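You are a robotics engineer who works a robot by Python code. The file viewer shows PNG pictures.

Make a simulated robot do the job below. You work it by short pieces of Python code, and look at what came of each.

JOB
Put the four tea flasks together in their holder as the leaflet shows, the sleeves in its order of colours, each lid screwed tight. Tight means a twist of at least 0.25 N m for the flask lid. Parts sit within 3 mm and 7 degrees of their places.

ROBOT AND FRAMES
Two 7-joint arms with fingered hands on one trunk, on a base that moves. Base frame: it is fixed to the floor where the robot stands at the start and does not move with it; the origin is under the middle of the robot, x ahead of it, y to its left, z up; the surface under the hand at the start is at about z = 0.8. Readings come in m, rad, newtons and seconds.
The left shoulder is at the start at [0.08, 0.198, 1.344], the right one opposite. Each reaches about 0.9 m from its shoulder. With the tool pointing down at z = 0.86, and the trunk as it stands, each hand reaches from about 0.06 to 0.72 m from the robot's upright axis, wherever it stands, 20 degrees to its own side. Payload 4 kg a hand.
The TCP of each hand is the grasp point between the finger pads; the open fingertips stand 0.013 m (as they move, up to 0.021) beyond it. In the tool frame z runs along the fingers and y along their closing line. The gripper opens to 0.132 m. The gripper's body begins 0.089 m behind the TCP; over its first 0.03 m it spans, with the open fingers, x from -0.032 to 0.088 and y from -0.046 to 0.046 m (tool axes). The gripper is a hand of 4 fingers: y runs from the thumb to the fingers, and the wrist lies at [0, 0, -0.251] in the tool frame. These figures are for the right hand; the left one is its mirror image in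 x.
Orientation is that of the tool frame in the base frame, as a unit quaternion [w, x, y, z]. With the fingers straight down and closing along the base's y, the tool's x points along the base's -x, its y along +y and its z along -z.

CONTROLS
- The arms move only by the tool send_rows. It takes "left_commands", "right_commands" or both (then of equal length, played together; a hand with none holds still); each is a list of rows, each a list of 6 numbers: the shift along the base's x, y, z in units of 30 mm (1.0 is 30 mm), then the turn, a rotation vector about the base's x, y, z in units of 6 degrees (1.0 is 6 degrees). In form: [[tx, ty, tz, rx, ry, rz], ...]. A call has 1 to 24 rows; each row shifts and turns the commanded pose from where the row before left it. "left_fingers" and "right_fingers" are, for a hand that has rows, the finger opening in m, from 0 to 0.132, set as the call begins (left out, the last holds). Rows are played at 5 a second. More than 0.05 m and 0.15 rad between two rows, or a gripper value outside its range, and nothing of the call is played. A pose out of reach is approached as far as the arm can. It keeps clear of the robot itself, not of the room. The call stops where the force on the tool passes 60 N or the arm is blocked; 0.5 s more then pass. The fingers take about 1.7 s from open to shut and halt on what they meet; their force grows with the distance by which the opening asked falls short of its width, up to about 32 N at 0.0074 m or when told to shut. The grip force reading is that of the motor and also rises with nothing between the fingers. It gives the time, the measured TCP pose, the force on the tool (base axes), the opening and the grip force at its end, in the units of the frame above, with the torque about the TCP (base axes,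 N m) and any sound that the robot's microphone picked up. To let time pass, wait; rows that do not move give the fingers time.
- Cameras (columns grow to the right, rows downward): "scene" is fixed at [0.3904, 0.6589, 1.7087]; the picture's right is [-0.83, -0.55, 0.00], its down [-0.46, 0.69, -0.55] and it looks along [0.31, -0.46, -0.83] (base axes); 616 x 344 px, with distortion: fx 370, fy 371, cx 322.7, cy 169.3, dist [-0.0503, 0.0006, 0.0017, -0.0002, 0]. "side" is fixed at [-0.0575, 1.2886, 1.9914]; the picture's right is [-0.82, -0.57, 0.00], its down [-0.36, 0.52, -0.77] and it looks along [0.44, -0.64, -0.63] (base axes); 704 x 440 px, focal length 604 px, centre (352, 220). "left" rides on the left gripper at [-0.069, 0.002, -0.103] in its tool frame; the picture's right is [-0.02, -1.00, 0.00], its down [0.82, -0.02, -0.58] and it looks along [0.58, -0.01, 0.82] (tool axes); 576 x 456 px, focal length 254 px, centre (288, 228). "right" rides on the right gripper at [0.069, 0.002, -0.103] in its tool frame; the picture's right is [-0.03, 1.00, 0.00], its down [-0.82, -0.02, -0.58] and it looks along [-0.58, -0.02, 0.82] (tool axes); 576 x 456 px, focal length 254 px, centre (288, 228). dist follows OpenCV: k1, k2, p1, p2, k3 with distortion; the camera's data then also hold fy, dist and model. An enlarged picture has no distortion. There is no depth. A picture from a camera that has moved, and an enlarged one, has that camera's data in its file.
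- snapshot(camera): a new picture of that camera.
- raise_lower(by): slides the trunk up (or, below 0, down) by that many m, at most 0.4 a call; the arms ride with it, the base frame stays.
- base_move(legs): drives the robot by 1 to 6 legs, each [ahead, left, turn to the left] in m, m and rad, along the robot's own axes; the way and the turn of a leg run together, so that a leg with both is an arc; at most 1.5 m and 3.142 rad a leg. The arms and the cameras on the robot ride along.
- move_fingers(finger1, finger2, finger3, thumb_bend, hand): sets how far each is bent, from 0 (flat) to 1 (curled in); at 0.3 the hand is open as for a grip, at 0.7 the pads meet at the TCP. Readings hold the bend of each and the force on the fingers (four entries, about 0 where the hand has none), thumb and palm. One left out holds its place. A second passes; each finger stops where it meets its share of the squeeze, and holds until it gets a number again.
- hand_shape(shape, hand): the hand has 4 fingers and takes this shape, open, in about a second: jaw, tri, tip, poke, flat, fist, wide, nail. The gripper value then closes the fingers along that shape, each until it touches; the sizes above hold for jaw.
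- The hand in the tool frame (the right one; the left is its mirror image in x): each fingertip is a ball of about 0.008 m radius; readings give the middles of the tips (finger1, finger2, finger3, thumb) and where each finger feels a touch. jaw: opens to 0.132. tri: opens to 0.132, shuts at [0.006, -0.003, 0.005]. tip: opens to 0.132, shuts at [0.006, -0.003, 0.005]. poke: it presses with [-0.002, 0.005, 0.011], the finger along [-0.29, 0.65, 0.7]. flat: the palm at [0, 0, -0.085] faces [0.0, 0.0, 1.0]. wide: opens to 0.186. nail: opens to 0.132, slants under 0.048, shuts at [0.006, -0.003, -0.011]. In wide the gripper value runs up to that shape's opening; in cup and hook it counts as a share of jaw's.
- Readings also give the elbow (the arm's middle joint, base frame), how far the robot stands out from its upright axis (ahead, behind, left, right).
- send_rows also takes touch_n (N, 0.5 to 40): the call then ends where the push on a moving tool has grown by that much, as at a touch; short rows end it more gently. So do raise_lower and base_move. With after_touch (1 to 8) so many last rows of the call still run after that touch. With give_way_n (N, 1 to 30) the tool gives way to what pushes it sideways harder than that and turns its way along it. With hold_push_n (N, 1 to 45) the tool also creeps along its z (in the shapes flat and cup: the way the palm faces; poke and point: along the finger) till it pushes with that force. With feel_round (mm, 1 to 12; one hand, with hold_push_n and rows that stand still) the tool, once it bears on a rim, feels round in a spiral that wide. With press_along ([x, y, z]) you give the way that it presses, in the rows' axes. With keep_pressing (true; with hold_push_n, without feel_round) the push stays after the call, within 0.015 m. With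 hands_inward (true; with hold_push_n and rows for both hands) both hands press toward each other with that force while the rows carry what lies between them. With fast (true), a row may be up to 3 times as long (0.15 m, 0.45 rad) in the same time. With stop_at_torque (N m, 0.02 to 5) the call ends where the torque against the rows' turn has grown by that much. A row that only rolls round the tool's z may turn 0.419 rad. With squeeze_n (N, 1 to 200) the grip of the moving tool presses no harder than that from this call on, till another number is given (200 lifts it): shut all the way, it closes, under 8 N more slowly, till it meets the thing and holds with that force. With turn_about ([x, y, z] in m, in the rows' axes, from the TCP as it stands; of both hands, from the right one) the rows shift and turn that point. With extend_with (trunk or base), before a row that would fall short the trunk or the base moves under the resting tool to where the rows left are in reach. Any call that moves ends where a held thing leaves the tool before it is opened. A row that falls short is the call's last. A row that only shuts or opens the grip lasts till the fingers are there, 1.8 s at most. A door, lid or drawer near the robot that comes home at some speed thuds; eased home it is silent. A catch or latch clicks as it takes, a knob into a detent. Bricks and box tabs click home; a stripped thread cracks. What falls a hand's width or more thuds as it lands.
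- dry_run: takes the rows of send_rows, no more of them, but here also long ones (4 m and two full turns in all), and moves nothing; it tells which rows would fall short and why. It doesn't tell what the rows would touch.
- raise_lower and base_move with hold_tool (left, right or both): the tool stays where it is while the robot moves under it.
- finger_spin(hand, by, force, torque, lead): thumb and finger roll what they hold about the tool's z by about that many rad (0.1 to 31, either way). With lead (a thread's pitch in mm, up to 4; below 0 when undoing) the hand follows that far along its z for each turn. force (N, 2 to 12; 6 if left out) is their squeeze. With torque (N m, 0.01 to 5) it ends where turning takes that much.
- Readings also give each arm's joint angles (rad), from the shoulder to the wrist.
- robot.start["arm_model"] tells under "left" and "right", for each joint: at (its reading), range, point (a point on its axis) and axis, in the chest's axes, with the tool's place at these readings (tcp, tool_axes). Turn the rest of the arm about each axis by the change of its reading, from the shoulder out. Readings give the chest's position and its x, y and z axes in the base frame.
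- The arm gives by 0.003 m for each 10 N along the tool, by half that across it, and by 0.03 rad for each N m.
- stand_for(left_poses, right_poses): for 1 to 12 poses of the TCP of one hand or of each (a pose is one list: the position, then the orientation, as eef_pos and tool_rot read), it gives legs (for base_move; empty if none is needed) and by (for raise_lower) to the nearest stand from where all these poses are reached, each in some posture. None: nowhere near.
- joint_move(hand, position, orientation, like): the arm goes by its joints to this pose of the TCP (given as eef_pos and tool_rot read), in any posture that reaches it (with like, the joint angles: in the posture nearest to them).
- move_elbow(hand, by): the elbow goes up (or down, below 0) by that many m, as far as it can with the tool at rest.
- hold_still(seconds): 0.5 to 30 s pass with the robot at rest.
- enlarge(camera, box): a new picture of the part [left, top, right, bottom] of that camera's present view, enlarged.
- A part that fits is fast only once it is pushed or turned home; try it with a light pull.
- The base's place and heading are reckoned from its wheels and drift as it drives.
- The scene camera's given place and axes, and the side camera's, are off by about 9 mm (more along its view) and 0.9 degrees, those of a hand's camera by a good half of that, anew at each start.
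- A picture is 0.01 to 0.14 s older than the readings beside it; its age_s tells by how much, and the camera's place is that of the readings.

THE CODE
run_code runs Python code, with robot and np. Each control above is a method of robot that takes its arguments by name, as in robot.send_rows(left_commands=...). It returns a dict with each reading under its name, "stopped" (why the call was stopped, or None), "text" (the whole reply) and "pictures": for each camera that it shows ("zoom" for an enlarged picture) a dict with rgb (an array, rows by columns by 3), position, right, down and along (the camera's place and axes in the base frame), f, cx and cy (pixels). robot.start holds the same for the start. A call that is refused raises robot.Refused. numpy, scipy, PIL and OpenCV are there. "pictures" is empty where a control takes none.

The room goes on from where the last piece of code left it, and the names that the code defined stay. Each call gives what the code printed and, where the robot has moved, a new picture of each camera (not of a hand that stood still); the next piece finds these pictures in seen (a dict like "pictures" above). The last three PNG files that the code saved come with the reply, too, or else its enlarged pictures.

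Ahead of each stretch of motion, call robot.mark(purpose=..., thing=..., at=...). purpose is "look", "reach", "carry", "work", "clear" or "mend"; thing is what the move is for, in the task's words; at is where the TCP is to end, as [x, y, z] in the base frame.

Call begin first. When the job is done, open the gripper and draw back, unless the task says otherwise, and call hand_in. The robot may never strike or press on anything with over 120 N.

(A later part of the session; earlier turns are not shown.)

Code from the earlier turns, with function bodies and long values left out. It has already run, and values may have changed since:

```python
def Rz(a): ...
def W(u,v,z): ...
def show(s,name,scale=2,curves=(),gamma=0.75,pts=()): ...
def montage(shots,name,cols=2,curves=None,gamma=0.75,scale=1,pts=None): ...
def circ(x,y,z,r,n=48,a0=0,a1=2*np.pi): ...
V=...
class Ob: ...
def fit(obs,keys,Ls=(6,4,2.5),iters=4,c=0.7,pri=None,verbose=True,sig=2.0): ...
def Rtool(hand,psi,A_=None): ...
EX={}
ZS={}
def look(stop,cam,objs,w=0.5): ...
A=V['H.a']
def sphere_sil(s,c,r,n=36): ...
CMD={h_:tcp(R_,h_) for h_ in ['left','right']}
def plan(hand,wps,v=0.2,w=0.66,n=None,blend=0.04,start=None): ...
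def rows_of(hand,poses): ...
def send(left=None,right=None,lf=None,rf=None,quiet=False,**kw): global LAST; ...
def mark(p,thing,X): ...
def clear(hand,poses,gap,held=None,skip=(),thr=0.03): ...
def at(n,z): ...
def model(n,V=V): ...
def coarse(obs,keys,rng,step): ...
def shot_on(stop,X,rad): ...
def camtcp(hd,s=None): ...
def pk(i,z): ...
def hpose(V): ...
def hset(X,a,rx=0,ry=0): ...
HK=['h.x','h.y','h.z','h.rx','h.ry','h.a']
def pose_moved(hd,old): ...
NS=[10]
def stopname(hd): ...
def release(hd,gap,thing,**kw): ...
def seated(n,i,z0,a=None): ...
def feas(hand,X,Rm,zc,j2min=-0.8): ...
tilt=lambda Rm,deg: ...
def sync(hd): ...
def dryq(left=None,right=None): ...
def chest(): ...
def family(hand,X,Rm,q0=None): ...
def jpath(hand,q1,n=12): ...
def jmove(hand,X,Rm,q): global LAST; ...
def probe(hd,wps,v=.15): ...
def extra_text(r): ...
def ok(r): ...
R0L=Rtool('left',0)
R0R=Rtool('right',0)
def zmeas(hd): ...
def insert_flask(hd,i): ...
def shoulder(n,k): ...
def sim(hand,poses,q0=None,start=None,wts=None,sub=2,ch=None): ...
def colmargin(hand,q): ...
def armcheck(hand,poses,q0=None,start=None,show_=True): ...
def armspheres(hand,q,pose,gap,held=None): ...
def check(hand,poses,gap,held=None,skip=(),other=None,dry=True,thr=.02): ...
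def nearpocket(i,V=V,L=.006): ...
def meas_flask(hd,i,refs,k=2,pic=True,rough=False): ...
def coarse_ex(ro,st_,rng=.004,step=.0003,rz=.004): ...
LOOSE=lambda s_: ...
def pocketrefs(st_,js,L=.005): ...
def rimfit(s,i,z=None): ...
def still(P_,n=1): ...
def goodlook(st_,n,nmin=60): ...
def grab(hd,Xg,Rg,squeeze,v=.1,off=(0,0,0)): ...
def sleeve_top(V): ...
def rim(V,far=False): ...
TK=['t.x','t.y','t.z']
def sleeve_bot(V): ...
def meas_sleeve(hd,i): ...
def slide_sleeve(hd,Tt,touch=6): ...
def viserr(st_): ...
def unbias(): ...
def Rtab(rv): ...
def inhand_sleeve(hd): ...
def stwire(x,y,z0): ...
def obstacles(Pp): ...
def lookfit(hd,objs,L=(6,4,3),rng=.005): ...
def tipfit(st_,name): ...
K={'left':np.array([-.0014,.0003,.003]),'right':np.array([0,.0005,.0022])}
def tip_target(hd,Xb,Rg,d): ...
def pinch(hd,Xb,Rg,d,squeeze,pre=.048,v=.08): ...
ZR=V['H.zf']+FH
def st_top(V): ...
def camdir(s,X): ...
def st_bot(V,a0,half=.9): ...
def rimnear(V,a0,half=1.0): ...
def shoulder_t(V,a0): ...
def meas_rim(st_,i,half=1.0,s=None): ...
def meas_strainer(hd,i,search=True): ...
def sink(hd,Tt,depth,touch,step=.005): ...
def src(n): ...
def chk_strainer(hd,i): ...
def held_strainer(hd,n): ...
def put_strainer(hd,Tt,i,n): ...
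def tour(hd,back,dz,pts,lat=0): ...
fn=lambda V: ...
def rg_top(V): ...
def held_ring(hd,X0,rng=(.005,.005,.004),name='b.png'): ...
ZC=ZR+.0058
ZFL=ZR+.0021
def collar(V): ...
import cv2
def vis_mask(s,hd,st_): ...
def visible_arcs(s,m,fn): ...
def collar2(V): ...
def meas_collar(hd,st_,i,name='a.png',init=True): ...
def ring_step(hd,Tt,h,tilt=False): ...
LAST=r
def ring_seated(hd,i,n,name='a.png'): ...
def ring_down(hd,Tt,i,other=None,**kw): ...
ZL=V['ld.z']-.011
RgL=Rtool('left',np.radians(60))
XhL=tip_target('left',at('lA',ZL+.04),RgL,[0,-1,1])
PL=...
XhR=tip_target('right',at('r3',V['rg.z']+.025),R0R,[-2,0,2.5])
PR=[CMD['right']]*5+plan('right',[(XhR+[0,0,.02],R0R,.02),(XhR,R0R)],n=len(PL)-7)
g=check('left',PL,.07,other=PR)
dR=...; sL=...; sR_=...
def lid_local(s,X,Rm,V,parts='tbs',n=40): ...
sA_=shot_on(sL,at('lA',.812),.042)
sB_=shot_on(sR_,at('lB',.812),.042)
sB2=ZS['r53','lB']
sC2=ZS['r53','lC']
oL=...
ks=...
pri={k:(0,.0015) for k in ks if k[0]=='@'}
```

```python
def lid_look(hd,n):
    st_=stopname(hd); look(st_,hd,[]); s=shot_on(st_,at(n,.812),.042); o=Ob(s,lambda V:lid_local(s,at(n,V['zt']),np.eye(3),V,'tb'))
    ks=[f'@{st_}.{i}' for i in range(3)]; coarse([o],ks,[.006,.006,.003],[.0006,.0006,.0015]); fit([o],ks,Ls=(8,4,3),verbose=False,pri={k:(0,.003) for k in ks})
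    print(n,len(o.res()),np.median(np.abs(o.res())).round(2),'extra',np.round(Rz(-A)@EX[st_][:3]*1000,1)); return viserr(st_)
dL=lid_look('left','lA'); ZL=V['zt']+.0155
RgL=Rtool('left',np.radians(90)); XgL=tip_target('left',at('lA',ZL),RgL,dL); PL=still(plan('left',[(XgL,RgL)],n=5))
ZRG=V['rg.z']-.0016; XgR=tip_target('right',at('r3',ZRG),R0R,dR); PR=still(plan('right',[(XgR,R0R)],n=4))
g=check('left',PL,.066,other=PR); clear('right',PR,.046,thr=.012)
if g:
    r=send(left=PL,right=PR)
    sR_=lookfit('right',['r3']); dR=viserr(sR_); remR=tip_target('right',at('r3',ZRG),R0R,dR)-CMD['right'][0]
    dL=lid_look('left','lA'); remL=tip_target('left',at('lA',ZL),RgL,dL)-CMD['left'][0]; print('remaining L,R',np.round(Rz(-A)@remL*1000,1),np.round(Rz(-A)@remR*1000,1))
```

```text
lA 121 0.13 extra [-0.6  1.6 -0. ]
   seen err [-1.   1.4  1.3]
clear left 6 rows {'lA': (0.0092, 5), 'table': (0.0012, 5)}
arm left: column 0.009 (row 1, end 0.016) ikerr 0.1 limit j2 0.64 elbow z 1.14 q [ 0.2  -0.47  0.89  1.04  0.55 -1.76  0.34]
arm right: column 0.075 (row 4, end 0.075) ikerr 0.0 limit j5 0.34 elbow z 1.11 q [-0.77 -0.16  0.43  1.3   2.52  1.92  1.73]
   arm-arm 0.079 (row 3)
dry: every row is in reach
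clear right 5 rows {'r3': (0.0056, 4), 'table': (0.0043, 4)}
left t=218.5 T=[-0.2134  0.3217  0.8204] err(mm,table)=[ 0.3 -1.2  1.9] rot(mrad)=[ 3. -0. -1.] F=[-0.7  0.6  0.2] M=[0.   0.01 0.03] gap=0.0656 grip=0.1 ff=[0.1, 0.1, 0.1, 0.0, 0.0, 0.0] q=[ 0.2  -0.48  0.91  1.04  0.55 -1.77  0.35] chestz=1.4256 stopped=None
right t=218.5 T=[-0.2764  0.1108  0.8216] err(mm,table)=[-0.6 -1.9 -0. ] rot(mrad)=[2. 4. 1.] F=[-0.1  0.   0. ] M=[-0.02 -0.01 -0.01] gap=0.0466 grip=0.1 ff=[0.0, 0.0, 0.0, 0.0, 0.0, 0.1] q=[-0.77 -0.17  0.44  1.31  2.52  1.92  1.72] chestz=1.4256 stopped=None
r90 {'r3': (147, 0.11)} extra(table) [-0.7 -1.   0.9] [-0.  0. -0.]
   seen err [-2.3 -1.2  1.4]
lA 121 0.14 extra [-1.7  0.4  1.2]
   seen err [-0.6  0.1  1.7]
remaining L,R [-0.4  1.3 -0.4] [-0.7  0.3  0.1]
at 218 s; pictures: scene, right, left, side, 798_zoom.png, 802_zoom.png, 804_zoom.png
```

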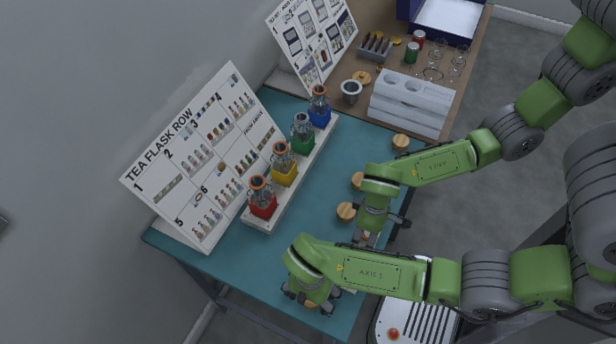

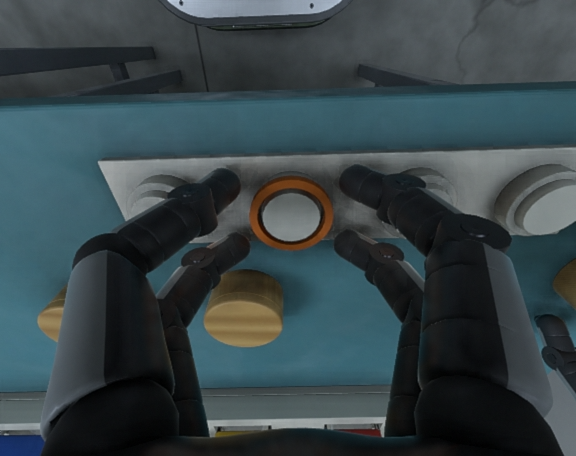

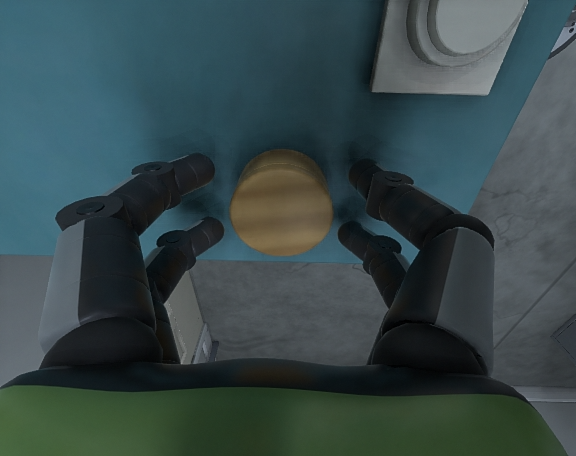

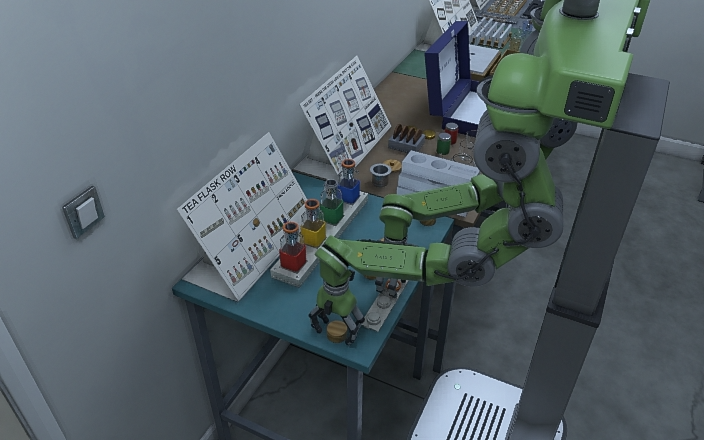

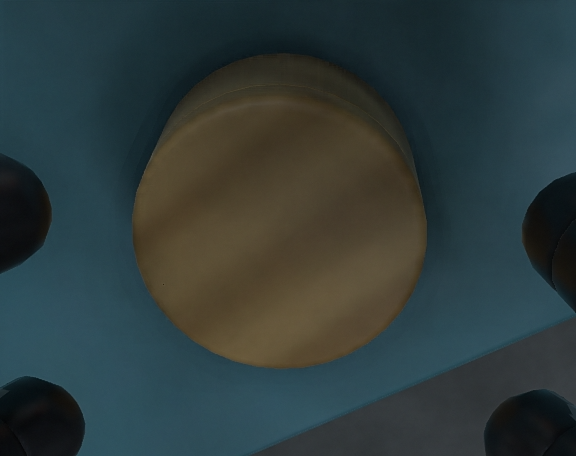

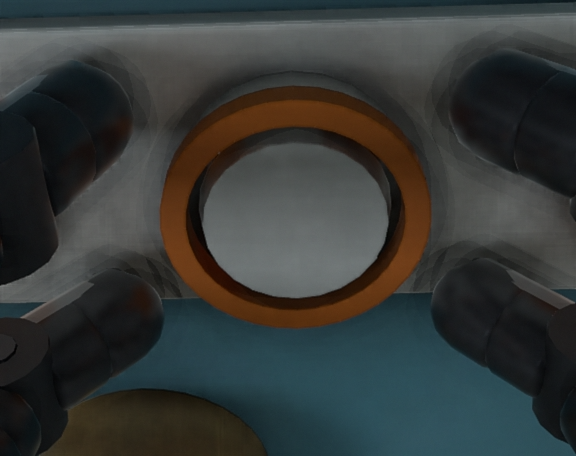

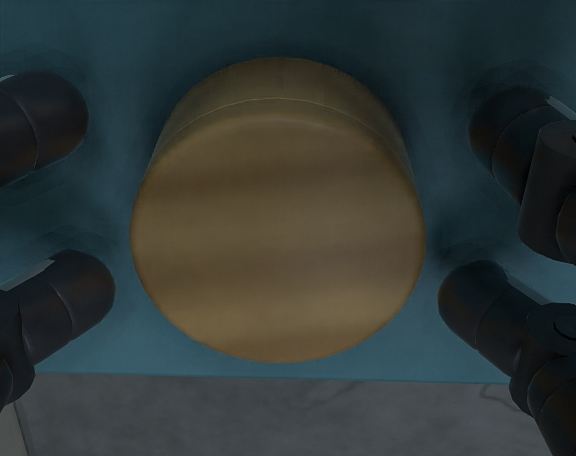

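```python
tR=(CMD['right'][0]+remR*.7,R0R); tL=(CMD['left'][0]+remL*.7,RgL)
r=send(left=[tL]*8,right=[tR]*8,lf=0.0,rf=.0215,squeeze_n=3.5); print(r['left_bend'],r['right_bend'],r['left_fingertips'])
def finger_mask(s,hd,st_):
    m=np.zeros(s.rgb.shape[:2],np.uint8); Xc,Rc=camtcp(hd,ZS[st_,'full'])
    for tp in LAST[hd+'_fingertips']:
        for k in np.linspace(0,.04,12):
            c=Xc+Rc@(np.array(tp)+K[hd]+k*np.array([0,np.sign(tp[1])*.72,-.7])); cv2.fillPoly(m,[np.round(s.proj(sphere_sil(s,c,.009+k*.08,24))).astype(np.int32)],1)
    return m
def held_lid(hd,X0,rng=(.005,.005,.004),name='a.png',st_=None,tilt=True):
    if st_ is None: st_=stopname(hd); look(st_,hd,[])
    hset(X0,A); s=shot_on(st_,X0+[0,0,.016],.04); m=finger_mask(s,hd,st_); Xc,Rc=camtcp(hd,ZS[st_,'full'])
    for tp in LAST[hd+'_fingertips']:   # the far fingers lie behind the lid
        pass
    fn=lambda V:lid_local(s,*hpose(V),V,'tb')
    def vis():
        f1=visible_arcs(s,m,lambda V:fn(V)[1:]); return lambda V:[fn(V)[0][10:-10]]+f1(V)
    o=Ob(s,vis()); coarse([o],['h.x','h.y','h.z'],list(rng),[.0006,.0006,.001]); fit([o],['h.x','h.y','h.z'],Ls=(8,4),verbose=False)
    o=Ob(s,vis()); sd=fit([o],HK[:5] if tilt else HK[:3],Ls=(4,3),verbose=False,pri={'h.rx':(0,.03),'h.ry':(0,.03)})
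    X,Rm=hpose(V); print('lid',len(o.res()),np.median(np.abs(o.res())).round(2),'bottom in tool (mm, less K)',np.round((Rc.T@(X-Xc)-K[hd])*1000,2),'tilt',np.round([V['h.rx'],V['h.ry']],3),'sd',np.round([1000*v for v in sd.values()],1))
    if name: show(s,name,1.5,o.fn(V),gamma=.6)
    return st_,s,o
held_lid('left',at('lA',V['zt'])); HL={k:V[k] for k in HK}
held_ring('right',at('r3',V['rg.z']-V['rg.h'])); HR={k:V[k] for k in HK}
```

```text
left t=221.2 T=[-0.2129  0.3235  0.8188] err(mm,table)=[ 1.1 -0.3  0.6] rot(mrad)=[ 1. -2. -2.] F=[0.5 0.3 0.9] M=[ 0.01 -0.01  0.02] gap=0.036 grip=3.9 ff=[3.2, 3.2, 2.9, 0.0, 3.3, 0.0] q=[ 0.2  -0.48  0.91  1.04  0.54 -1.76  0.34] chestz=1.4256 stopped=None
right t=221.2 T=[-0.2756  0.1108  0.821 ] err(mm,table)=[ 0.7 -2.2 -0.7] rot(mrad)=[2. 4. 1.] F=[ 0.3 -0.1 -0.1] M=[-0.01  0.02  0.02] gap=0.0244 grip=2.8 ff=[2.3, 1.7, 2.0, 0.1, 1.5, 0.1] q=[-0.77 -0.17  0.44  1.31  2.52  1.92  1.72] chestz=1.4256 stopped=None
   >> left_touch: [[-0.0145, 0.0193, 0.0058], [0.0163, 0.0206, 0.0051], [0.0149, -0.0197, 0.0052], [-0.015, -0.0203, 0.0049]] | right_touch: [[0.0148, 0.0139, 0.0045], [-0.0137, 0.0133, 0.0052], [-0.0136, -0.014, 0.0055], [0.0137, -0.0148, 0.0051]]
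[0.6, 0.59, 0.59, 0.59] [0.64, 0.64, 0.64, 0.62] [[-0.0177, 0.0243, 0.0051], [0.0169, 0.0261, 0.0053], [0.0184, -0.0261, 0.006], [-0.0168, -0.0249, 0.0044]]
lid 92 0.14 bottom in tool (mm, less K) [ 0.95  0.28 19.56] tilt [-0.006 -0.004] sd [ 0.2  0.2  0.2 18.  16.8]
ring 93 0.2 mid in tool (mm, less K) [-1.06 -0.24  6.3 ] tilt [-0.002  0.004] tips z [0.0052, 0.0047, 0.0047, 0.0047]
at 221 s; pictures: scene, right, left, side, a.png, b.png
```

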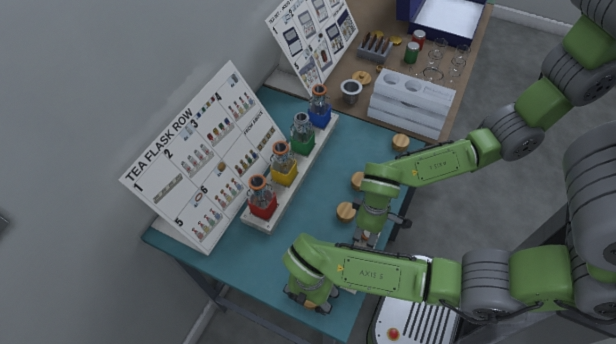

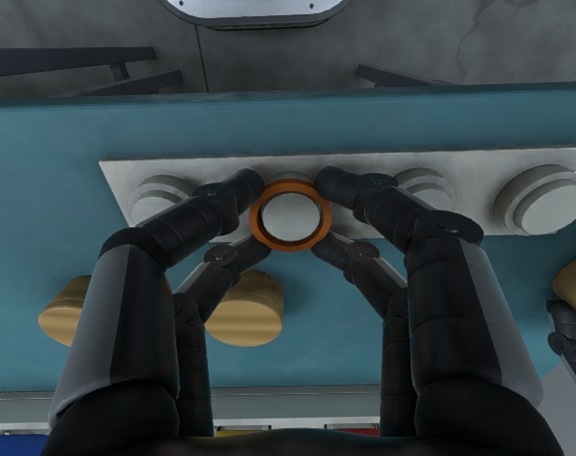

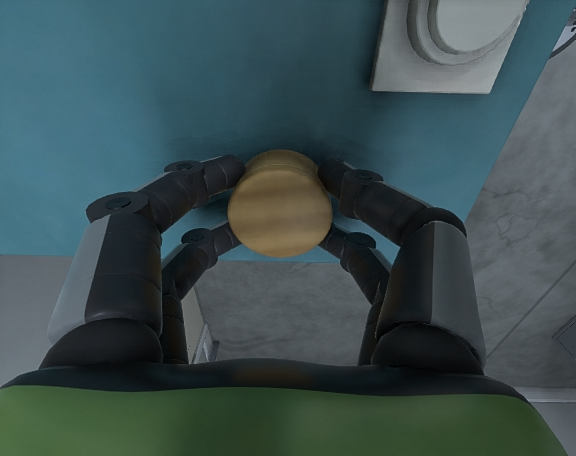

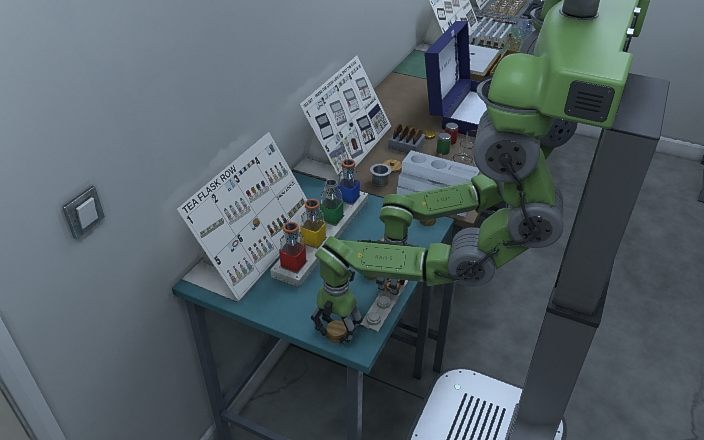

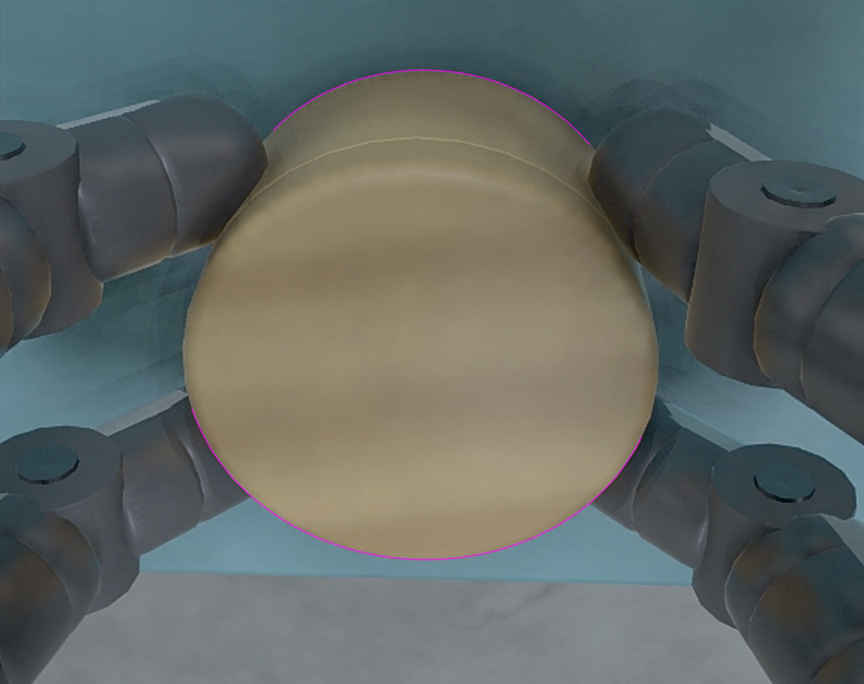

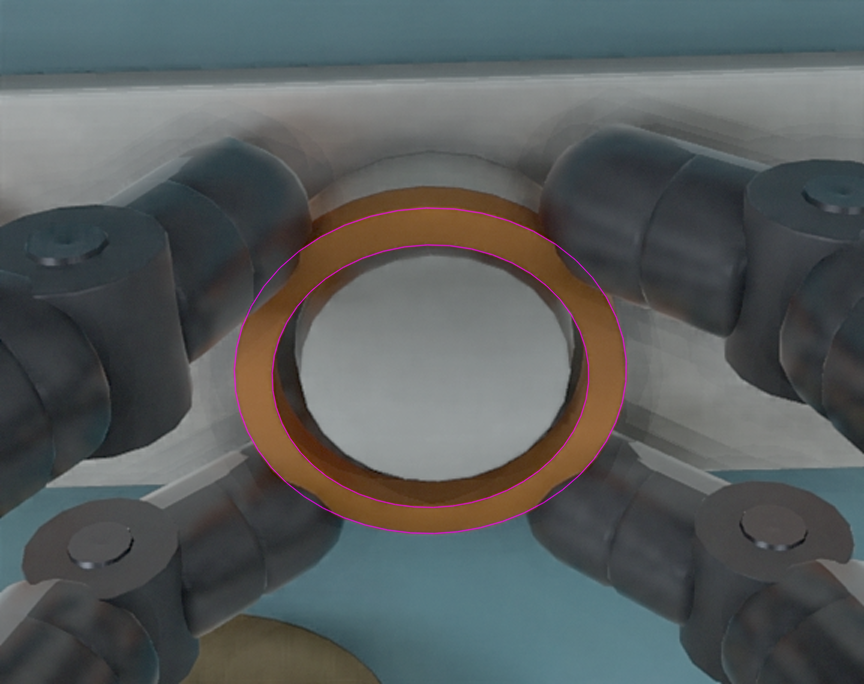

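```python
ZRT=ZR+.0065
V.update(HR); X,Rm=hpose(V); XcR,RcR=CMD['right']; offR=XcR-X
hvR=pk(3,ZC+.006)+offR+Rz(A)@np.array([.002,-.001,0])
V.update(HL); X,Rm=hpose(V); XcL,RcL=CMD['left']; PSI=200; D=Rz(np.radians(PSI-90)); offL=D@(XcL-X)
hvL=pk(1,ZRT+.026)+offL+Rz(A)@np.array([.001,-.002,0])
PL=still(plan('left',[(XcL+[0,0,.05],Rtool('left',np.radians(108)),.03),(W(-.08,.225,1.02),Rtool('left',np.radians(172)),.07),(hvL+[0,0,.01],Rtool('left',np.radians(PSI-3)),.01),(hvL,D@RcL)],n=16))
PR=plan('right',[(XcR+[0,0,.05],RcR,.025),(W(-.09,-.03,.995),RcR,.07),(hvR+[0,0,.014],RcR,.014),(hvR,RcR)],n=15); PR=still([(XcR+[0,0,.006],RcR)]+PR)
heldLid=np.array([[.015*np.cos(a),.015*np.sin(a),.011,.012] for a in np.arange(8)*np.pi/4])
print(np.abs(np.array(rows_of('left',PL))[:,5]).max()*6)
g=check('left',PL,.036,held=heldLid,other=PR,skip=('lA','table')); clear('right',PR,.022,skip=('r3','table'))
S=sim('left',PL); q=S[-1][0]; XS=hvL-[0,0,.045]
seq=[(XS,D@RcL)]+[(XS,Rtool('left',np.radians(a))) for a in range(PSI-15,-141,-15)]
S2=sim('left',seq,q,PL[-1]); 
for (q,e),a in list(zip(S2,range(PSI,-141,-15)))[::3]+[(S2[-1],-130)]: q=q if len(q)==7 else q[0]; print(a,np.round(q,2),round(colmargin('left',q),3))
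```

```text
7.512540215735955
clear left 17 rows {}
arm left: column 0.003 (row 3, end 0.150) ikerr 0.2 limit j4 0.22 elbow z 1.14 q [-0.17  0.37  1.01  0.26  0.67 -2.01  2.75]
arm right: column 0.062 (row 7, end 0.163) ikerr 0.1 limit j5 0.35 elbow z 1.11 q [-0.15  0.46  0.5   0.79  2.38  2.18  0.96]
   arm-arm 0.081 (row 3)
dry: every row is in reach
clear right 17 rows {'lB': (0.0235, 1), 'f3': (0.0005, 16), 'sC': (-0.0026, 17)}
200 [-0.17  0.39  0.88  0.28  0.6  -1.89  2.69] 0.153
155 [-0.17  0.39  0.81  0.39  0.63 -1.94  1.93] 0.153
110 [-0.17  0.4   0.73  0.5   0.66 -1.99  1.17] 0.155
65 [-0.17  0.42  0.65  0.59  0.68 -2.04  0.41] 0.157
20 [-0.17  0.44  0.56  0.69  0.71 -2.08 -0.35] 0.16
-25 [-0.17  0.47  0.48  0.77  0.73 -2.12 -1.11] 0.164
-70 [-0.17  0.49  0.4   0.84  0.75 -2.15 -1.88] 0.168
-115 [-0.17  0.52  0.32  0.91  0.76 -2.18 -2.65] 0.172
-130 [-0.17  0.53  0.29  0.93  0.77 -2.19 -2.91] 0.174
at 221 s; pictures: scene, side
```

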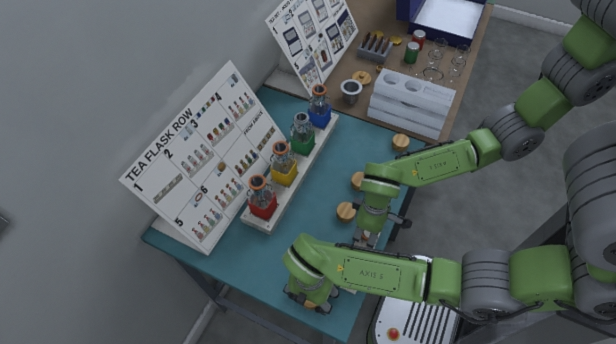

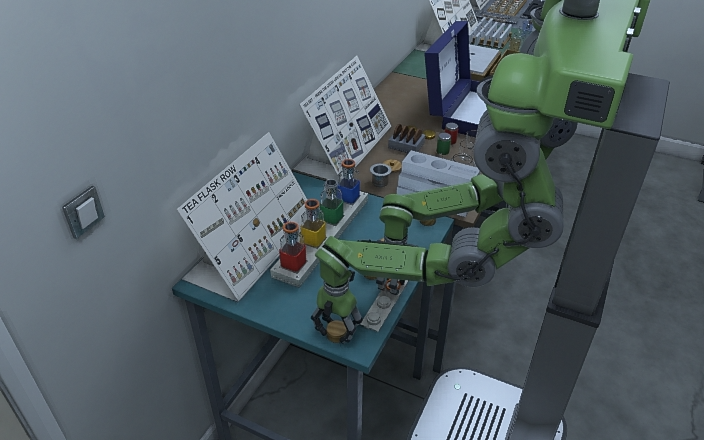

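```python
mark('carry','gasket ring',hvR); oL_,oR_=CMD['left'],CMD['right']; r=send(left=PL,right=PR)
V.update(HL); pose_moved('left',oL_); HL={k:V[k] for k in HK}
hd='right'; V.update(HR); pose_moved(hd,oR_); st_,s,o=held_ring(hd,hpose(V)[0],name=None); Tt=meas_collar(hd,st_,3)
```

```text
left t=225.8 T=[0.0005 0.1692 1.0082] err(mm,table)=[1.  0.7 0.4] rot(mrad)=[ 0.  0. -5.] F=[-0.4  0.1 -0.3] M=[-0.01  0.01  0.  ] gap=0.036 grip=3.6 ff=[3.2, 3.1, 2.8, 0.1, 3.4, 0.0] q=[-0.17  0.35  1.04  0.25  0.67 -2.01  2.75] chestz=1.4262 stopped=None
right t=225.8 T=[-0.0004 -0.0576  0.9778] err(mm,table)=[-1.8 -0.1  2.4] rot(mrad)=[2. 4. 1.] F=[-0.3 -0.6  0.7] M=[0.   0.01 0.  ] gap=0.0244 grip=3.0 ff=[3.1, 1.7, 2.9, 0.1, 2.0, 0.0] q=[-0.15  0.43  0.51  0.83  2.36  2.21  0.94] chestz=1.4262 stopped=None
   >> left_touch: [[-0.015, 0.02, 0.005], [0.0162, 0.0208, 0.0046], [0.0147, -0.0207, 0.0046], [-0.0166, -0.0199, 0.0046]] | right_touch: [[0.0142, 0.0136, 0.0036], [-0.0139, 0.0128, 0.0058], [-0.0143, -0.014, 0.0057], [0.0131, -0.0159, 0.0057]]
ring 90 0.17 mid in tool (mm, less K) [-1.33 -0.39  6.27] tilt [0.005 0.015] tips z [0.0041, 0.0047, 0.0047, 0.0047]
collar 122 0.29 vs nominal [ 3.1 -2.1 -0.9] sd [0.16 0.07 0.24] | ring bottom vs flange top [-1.06  0.84 10.6 ] tilt [0.005 0.015]
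at 226 s; pictures: scene, right, left, side, a.png
```

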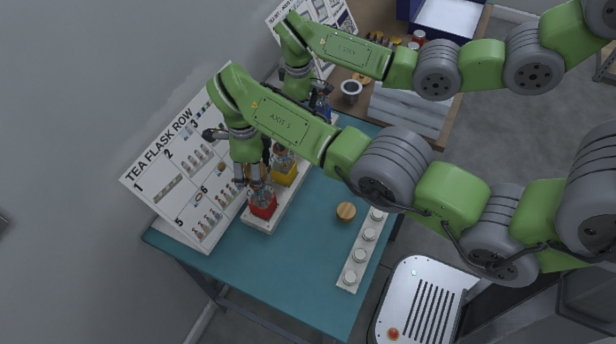

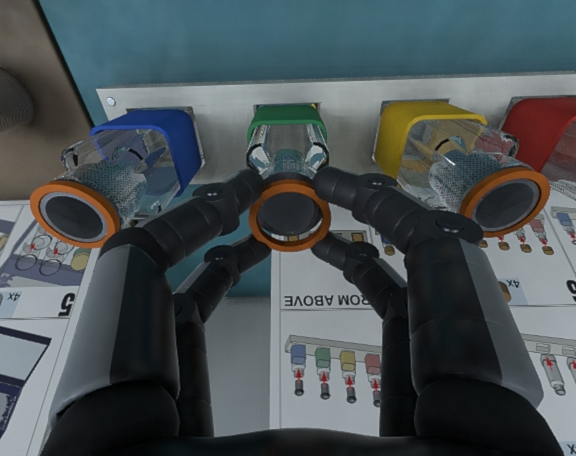

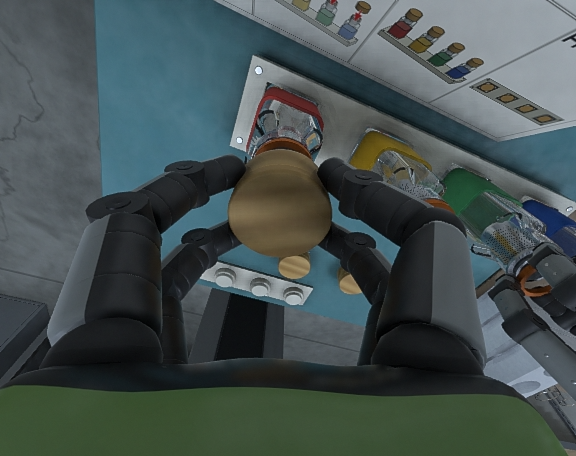

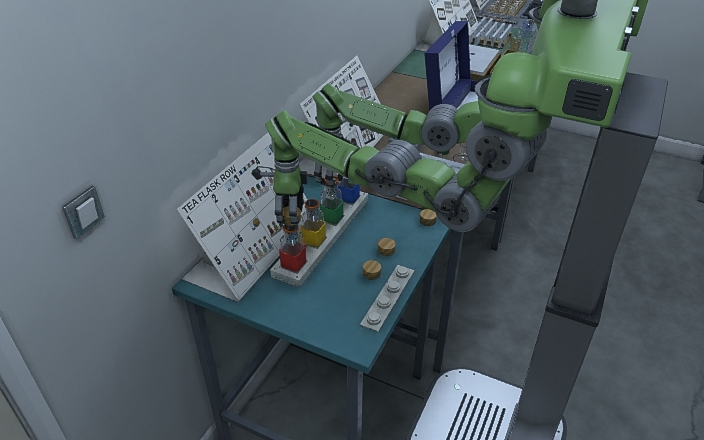

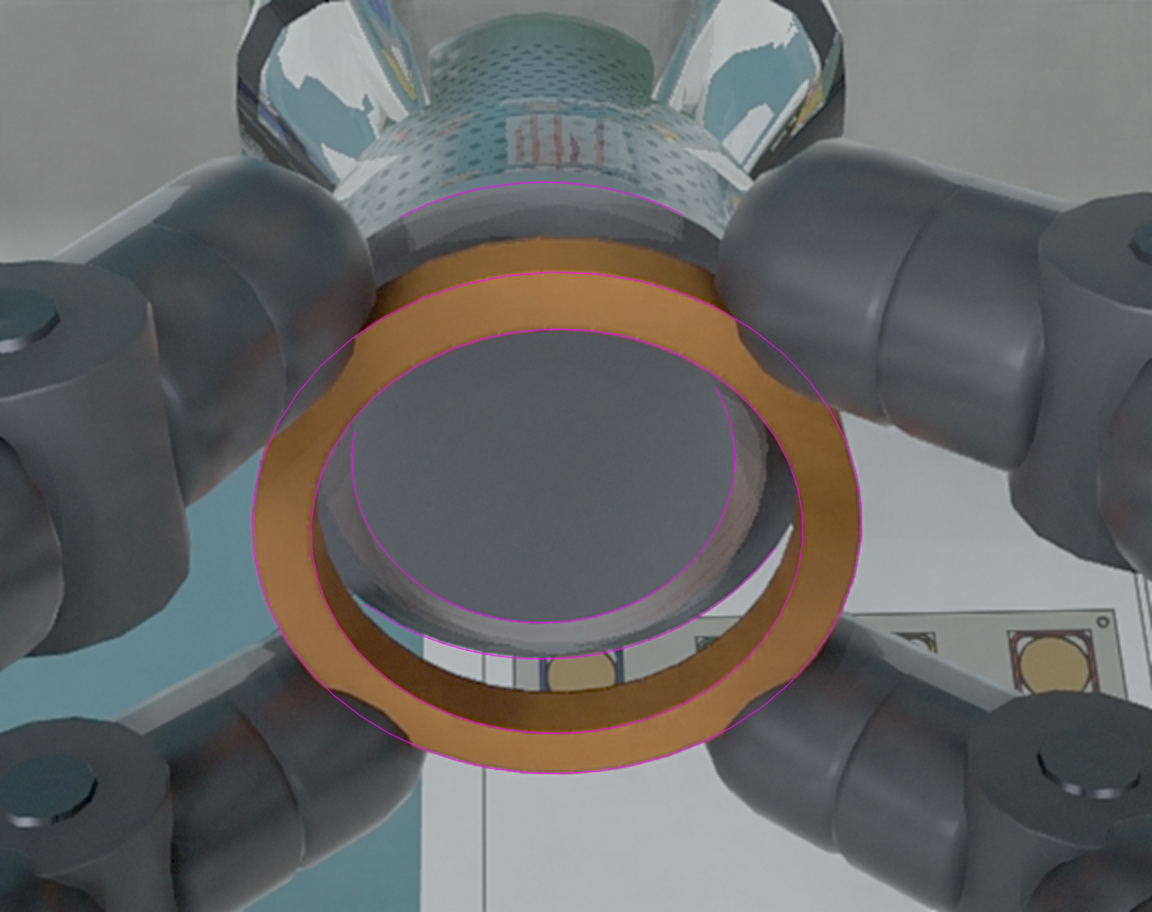

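```python
Tt=ring_down('right',Tt,3)
```

```text
right t=227.0 T=[ 0.0022 -0.0589  0.9695] err(mm,table)=[-0.3 -0.5  3.3] rot(mrad)=[0. 4. 1.] F=[-0.3  0.6  2.1] M=[0.01 0.02 0.01] gap=0.0244 grip=3.2 ff=[3.3, 1.8, 3.3, 0.0, 2.4, 0.0] q=[-0.15  0.45  0.48  0.82  2.38  2.17  0.96] chestz=1.4263 stopped=None
   >> left_touch: [[-0.0154, 0.0204, 0.0036], [0.0154, 0.0211, 0.0064], [0.0146, -0.0201, 0.0045], [-0.0159, -0.0204, 0.0049]] | right_touch: [[0.0142, 0.0131, 0.0045], [-0.0137, 0.0125, 0.0051], [-0.0132, -0.0135, 0.0043], [0.0143, -0.0146, 0.0054]]
ring 90 0.13 mid in tool (mm, less K) [-1.44 -0.37  5.72] tilt [-0.031  0.034] tips z [0.0041, 0.0047, 0.0047, 0.0047]
collar 34 1.29 vs nominal [4.  0.3 0.3] sd [0.66 0.19 0.74] | ring bottom vs flange top [-1.59 -0.31  2.61] tilt [-0.031  0.034]
at 227 s; pictures: scene, right, side, a.png
```

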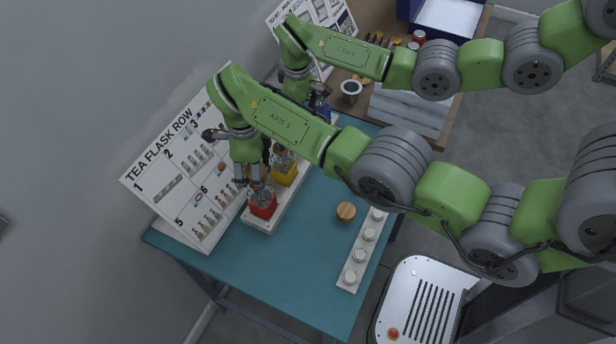

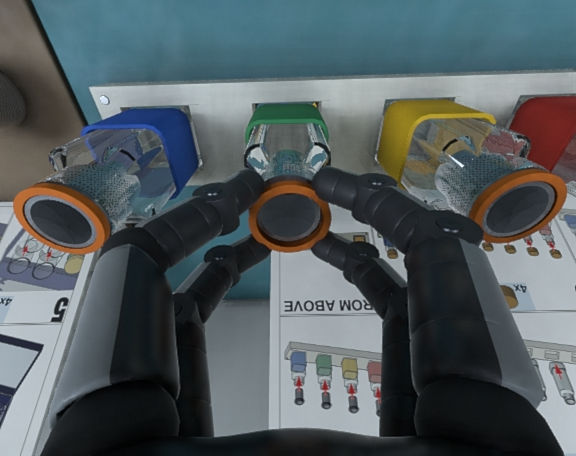

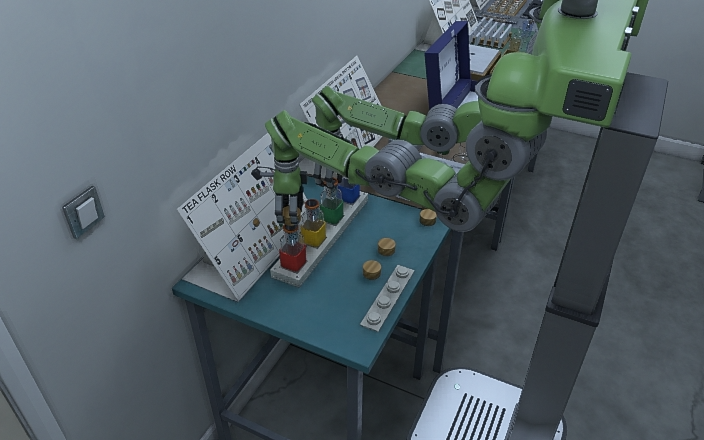

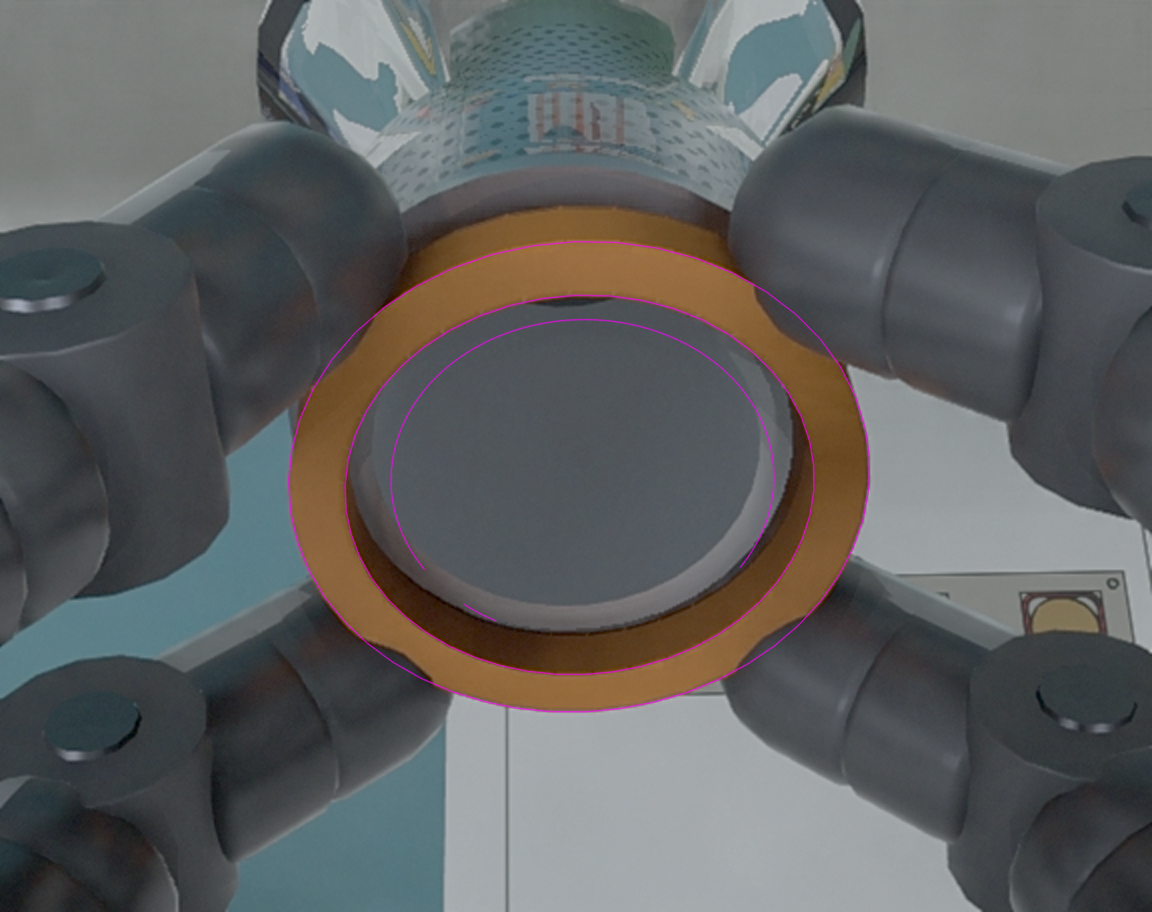

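```python
st_='r%d'%NS[0]
V['t.x'],V['t.y'],V['t.z']=pk(3,ZR)+Rz(A)@np.array([.0012,-.0012,0]); Tt=meas_collar('right',st_,3,init=False); Tt=meas_collar('right',st_,3,init=False)
```

```text
collar 95 0.19 vs nominal [ 1.3 -0.8 -0.2] sd [0.15 0.06 0.23] | ring bottom vs flange top [1.1  0.8  3.14] tilt [-0.031  0.034]
collar 96 0.18 vs nominal [ 1.3 -0.8 -0.2] sd [0.15 0.06 0.23] | ring bottom vs flange top [1.11 0.8  3.12] tilt [-0.031  0.034]
at 227 s; pictures: a.png
```

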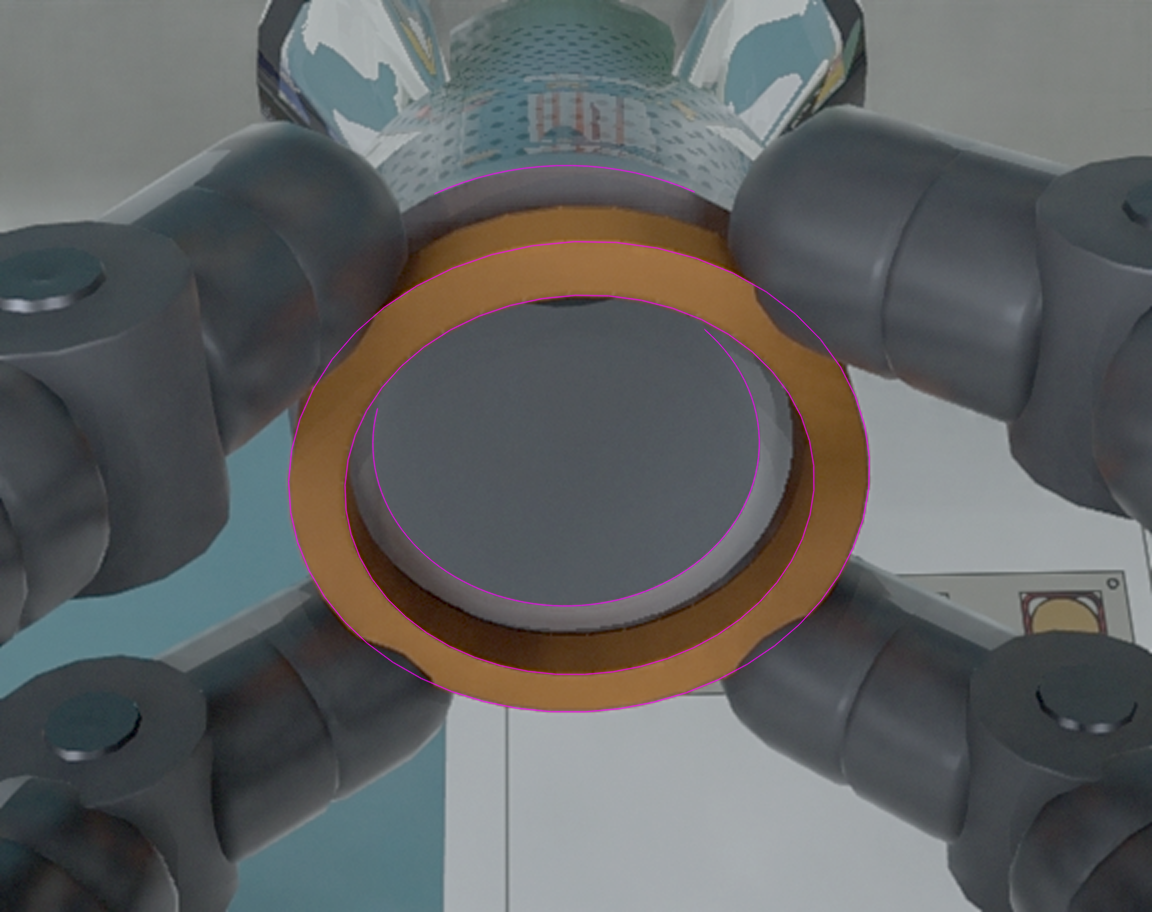

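```python
hd='right'; old=CMD[hd]; X0,R0_=old; sh=Rz(A)@np.array([-.0012,-.0010,0]); mark('work','gasket ring',X0+sh)
r=send(right=[(X0+[0,0,.002],R0_),(X0+sh+[0,0,.002],R0_),(X0+sh+[0,0,.0015],R0_),(X0+sh,R0_),(X0+sh,R0_)]); pose_moved(hd,old)
def meas_collar2(hd,st_,i):
    """start from the ring's own centre"""
    X,Rm=hpose(V); V['t.x'],V['t.y'],V['t.z']=X[0],X[1],ZR; s2=shot_on(st_,pk(i,ZR+.008),.032); m=vis_mask(s2,hd,st_)
    o=Ob(s2,visible_arcs(s2,m,collar2)); coarse([o],TK,[.0021,.0021,.002],[.0003,.0003,.001]); meas_collar(hd,st_,i,name=None,init=False); return meas_collar(hd,st_,i,init=False)
st_,s,o=held_ring(hd,hpose(V)[0],rng=(.003,.003,.004),name=None); Tt=meas_collar2(hd,st_,3)
```

```text
right t=228.1 T=[ 0.0013 -0.059   0.968 ] err(mm,table)=[0.  0.3 1.8] rot(mrad)=[2. 4. 1.] F=[0.1 0.6 0.8] M=[ 0.02 -0.02  0.  ] gap=0.0245 grip=3.2 ff=[3.1, 2.3, 2.9, 0.0, 2.0, 0.0] q=[-0.14  0.44  0.48  0.82  2.38  2.17  0.96] chestz=1.4263 stopped=None
   >> left_touch: [[-0.0148, 0.0211, 0.0049], [0.0156, 0.0203, 0.0057], [0.0151, -0.0198, 0.0052], [-0.0161, -0.02, 0.0051]] | right_touch: [[0.0136, 0.0136, 0.0047], [-0.0138, 0.0144, 0.0064], [-0.0133, -0.0132, 0.005], [0.015, -0.0146, 0.0045]]
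ring 90 0.16 mid in tool (mm, less K) [-1.47 -0.28  6.17] tilt [-0.003  0.02 ] tips z [0.0041, 0.0047, 0.0047, 0.0047]
collar 137 0.14 vs nominal [ 1.4 -2.   0.4] sd [0.13 0.04 0.2 ] | ring bottom vs flange top [ 0.07 -0.37  1.62] tilt [-0.003  0.02 ]
collar 136 0.14 vs nominal [ 1.4 -2.   0.4] sd [0.13 0.04 0.21] | ring bottom vs flange top [ 0.08 -0.37  1.62] tilt [-0.003  0.02 ]
at 228 s; pictures: scene, side, a.png
```

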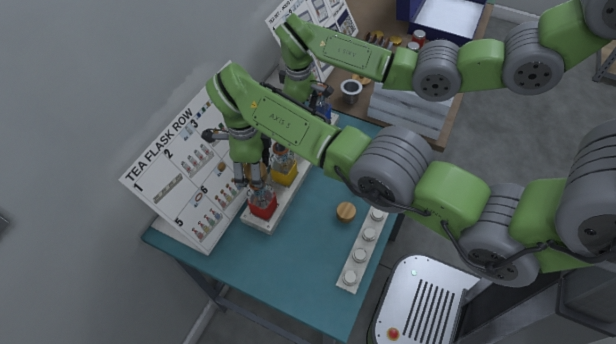

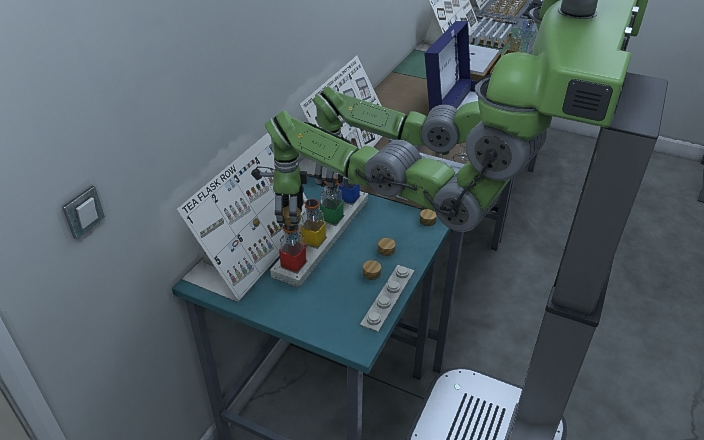

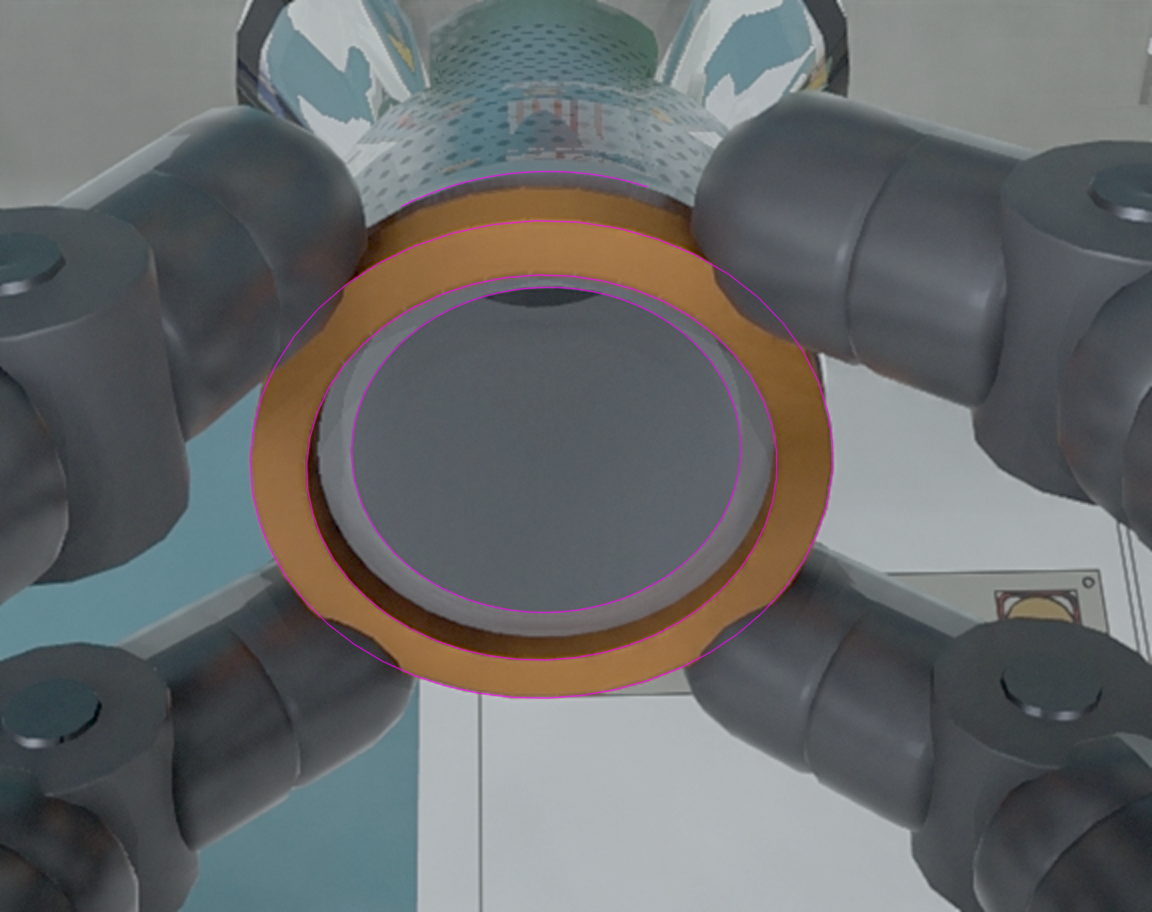

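```python
r=release('right',.06,'gasket ring'); st_,s,o=held_ring('right',pk(3,ZFL),name=None); Tt=meas_collar2('right',st_,3); seated('r3',3,ZFL)
V.update(HL); stL,s,o=held_lid('left',hpose(V)[0],name=None); HL={k:V[k] for k in HK}
s2=shot_on(stL,pk(1,ZR),.035); V['t.x'],V['t.y'],V['t.z']=pk(1,ZR)+Rz(A)@np.array([.001,-.002,0])
def ring_near(V,a0,half=.9,z=.0065): return [circ(V['t.x'],V['t.y'],V['t.z']+z,V['rg.ro'],30,a0-half,a0+half),circ(V['t.x'],V['t.y'],V['t.z']+z-V['rg.h'],V['rg.ro'],30,a0-half,a0+half),circ(V['t.x'],V['t.y'],V['t.z']+z,V['rg.ri'],30,a0-half,a0+half)]
a0=camdir(s2,pk(1,ZR)); montage([s2,s2],'b.png',2,[[],ring_near(V,a0)+shoulder_t(V,a0)+lid_local(s2,*hpose(V),V,'b')],scale=1.6,gamma=.6)
```

```text
>> left_touch: [[-0.015, 0.0191, 0.0052], [0.016, 0.0216, 0.0052], [0.0155, -0.0198, 0.0045], [-0.0164, -0.0194, 0.0044]]
ring 98 0.15 mid in tool (mm, less K) [-1.57 -0.58  7.2 ] tilt [ 0.001 -0.002] tips z [0.0051, 0.0052, 0.0051, 0.0049]
collar 96 0.14 vs nominal [ 1.3 -2.2  0.7] sd [0.16 0.05 0.3 ] | ring bottom vs flange top [ 0.11 -0.62 -0.22] tilt [ 0.001 -0.002]
collar 97 0.14 vs nominal [ 1.3 -2.2  0.7] sd [0.16 0.05 0.3 ] | ring bottom vs flange top [ 0.11 -0.62 -0.21] tilt [ 0.001 -0.002]
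lid 92 0.2 bottom in tool (mm, less K) [ 0.86  0.29 19.59] tilt [ 0.004 -0.004] sd [ 0.2  0.2  0.2 18.  18.8]
at 230 s; pictures: scene, right, side, a.png, b.png
```

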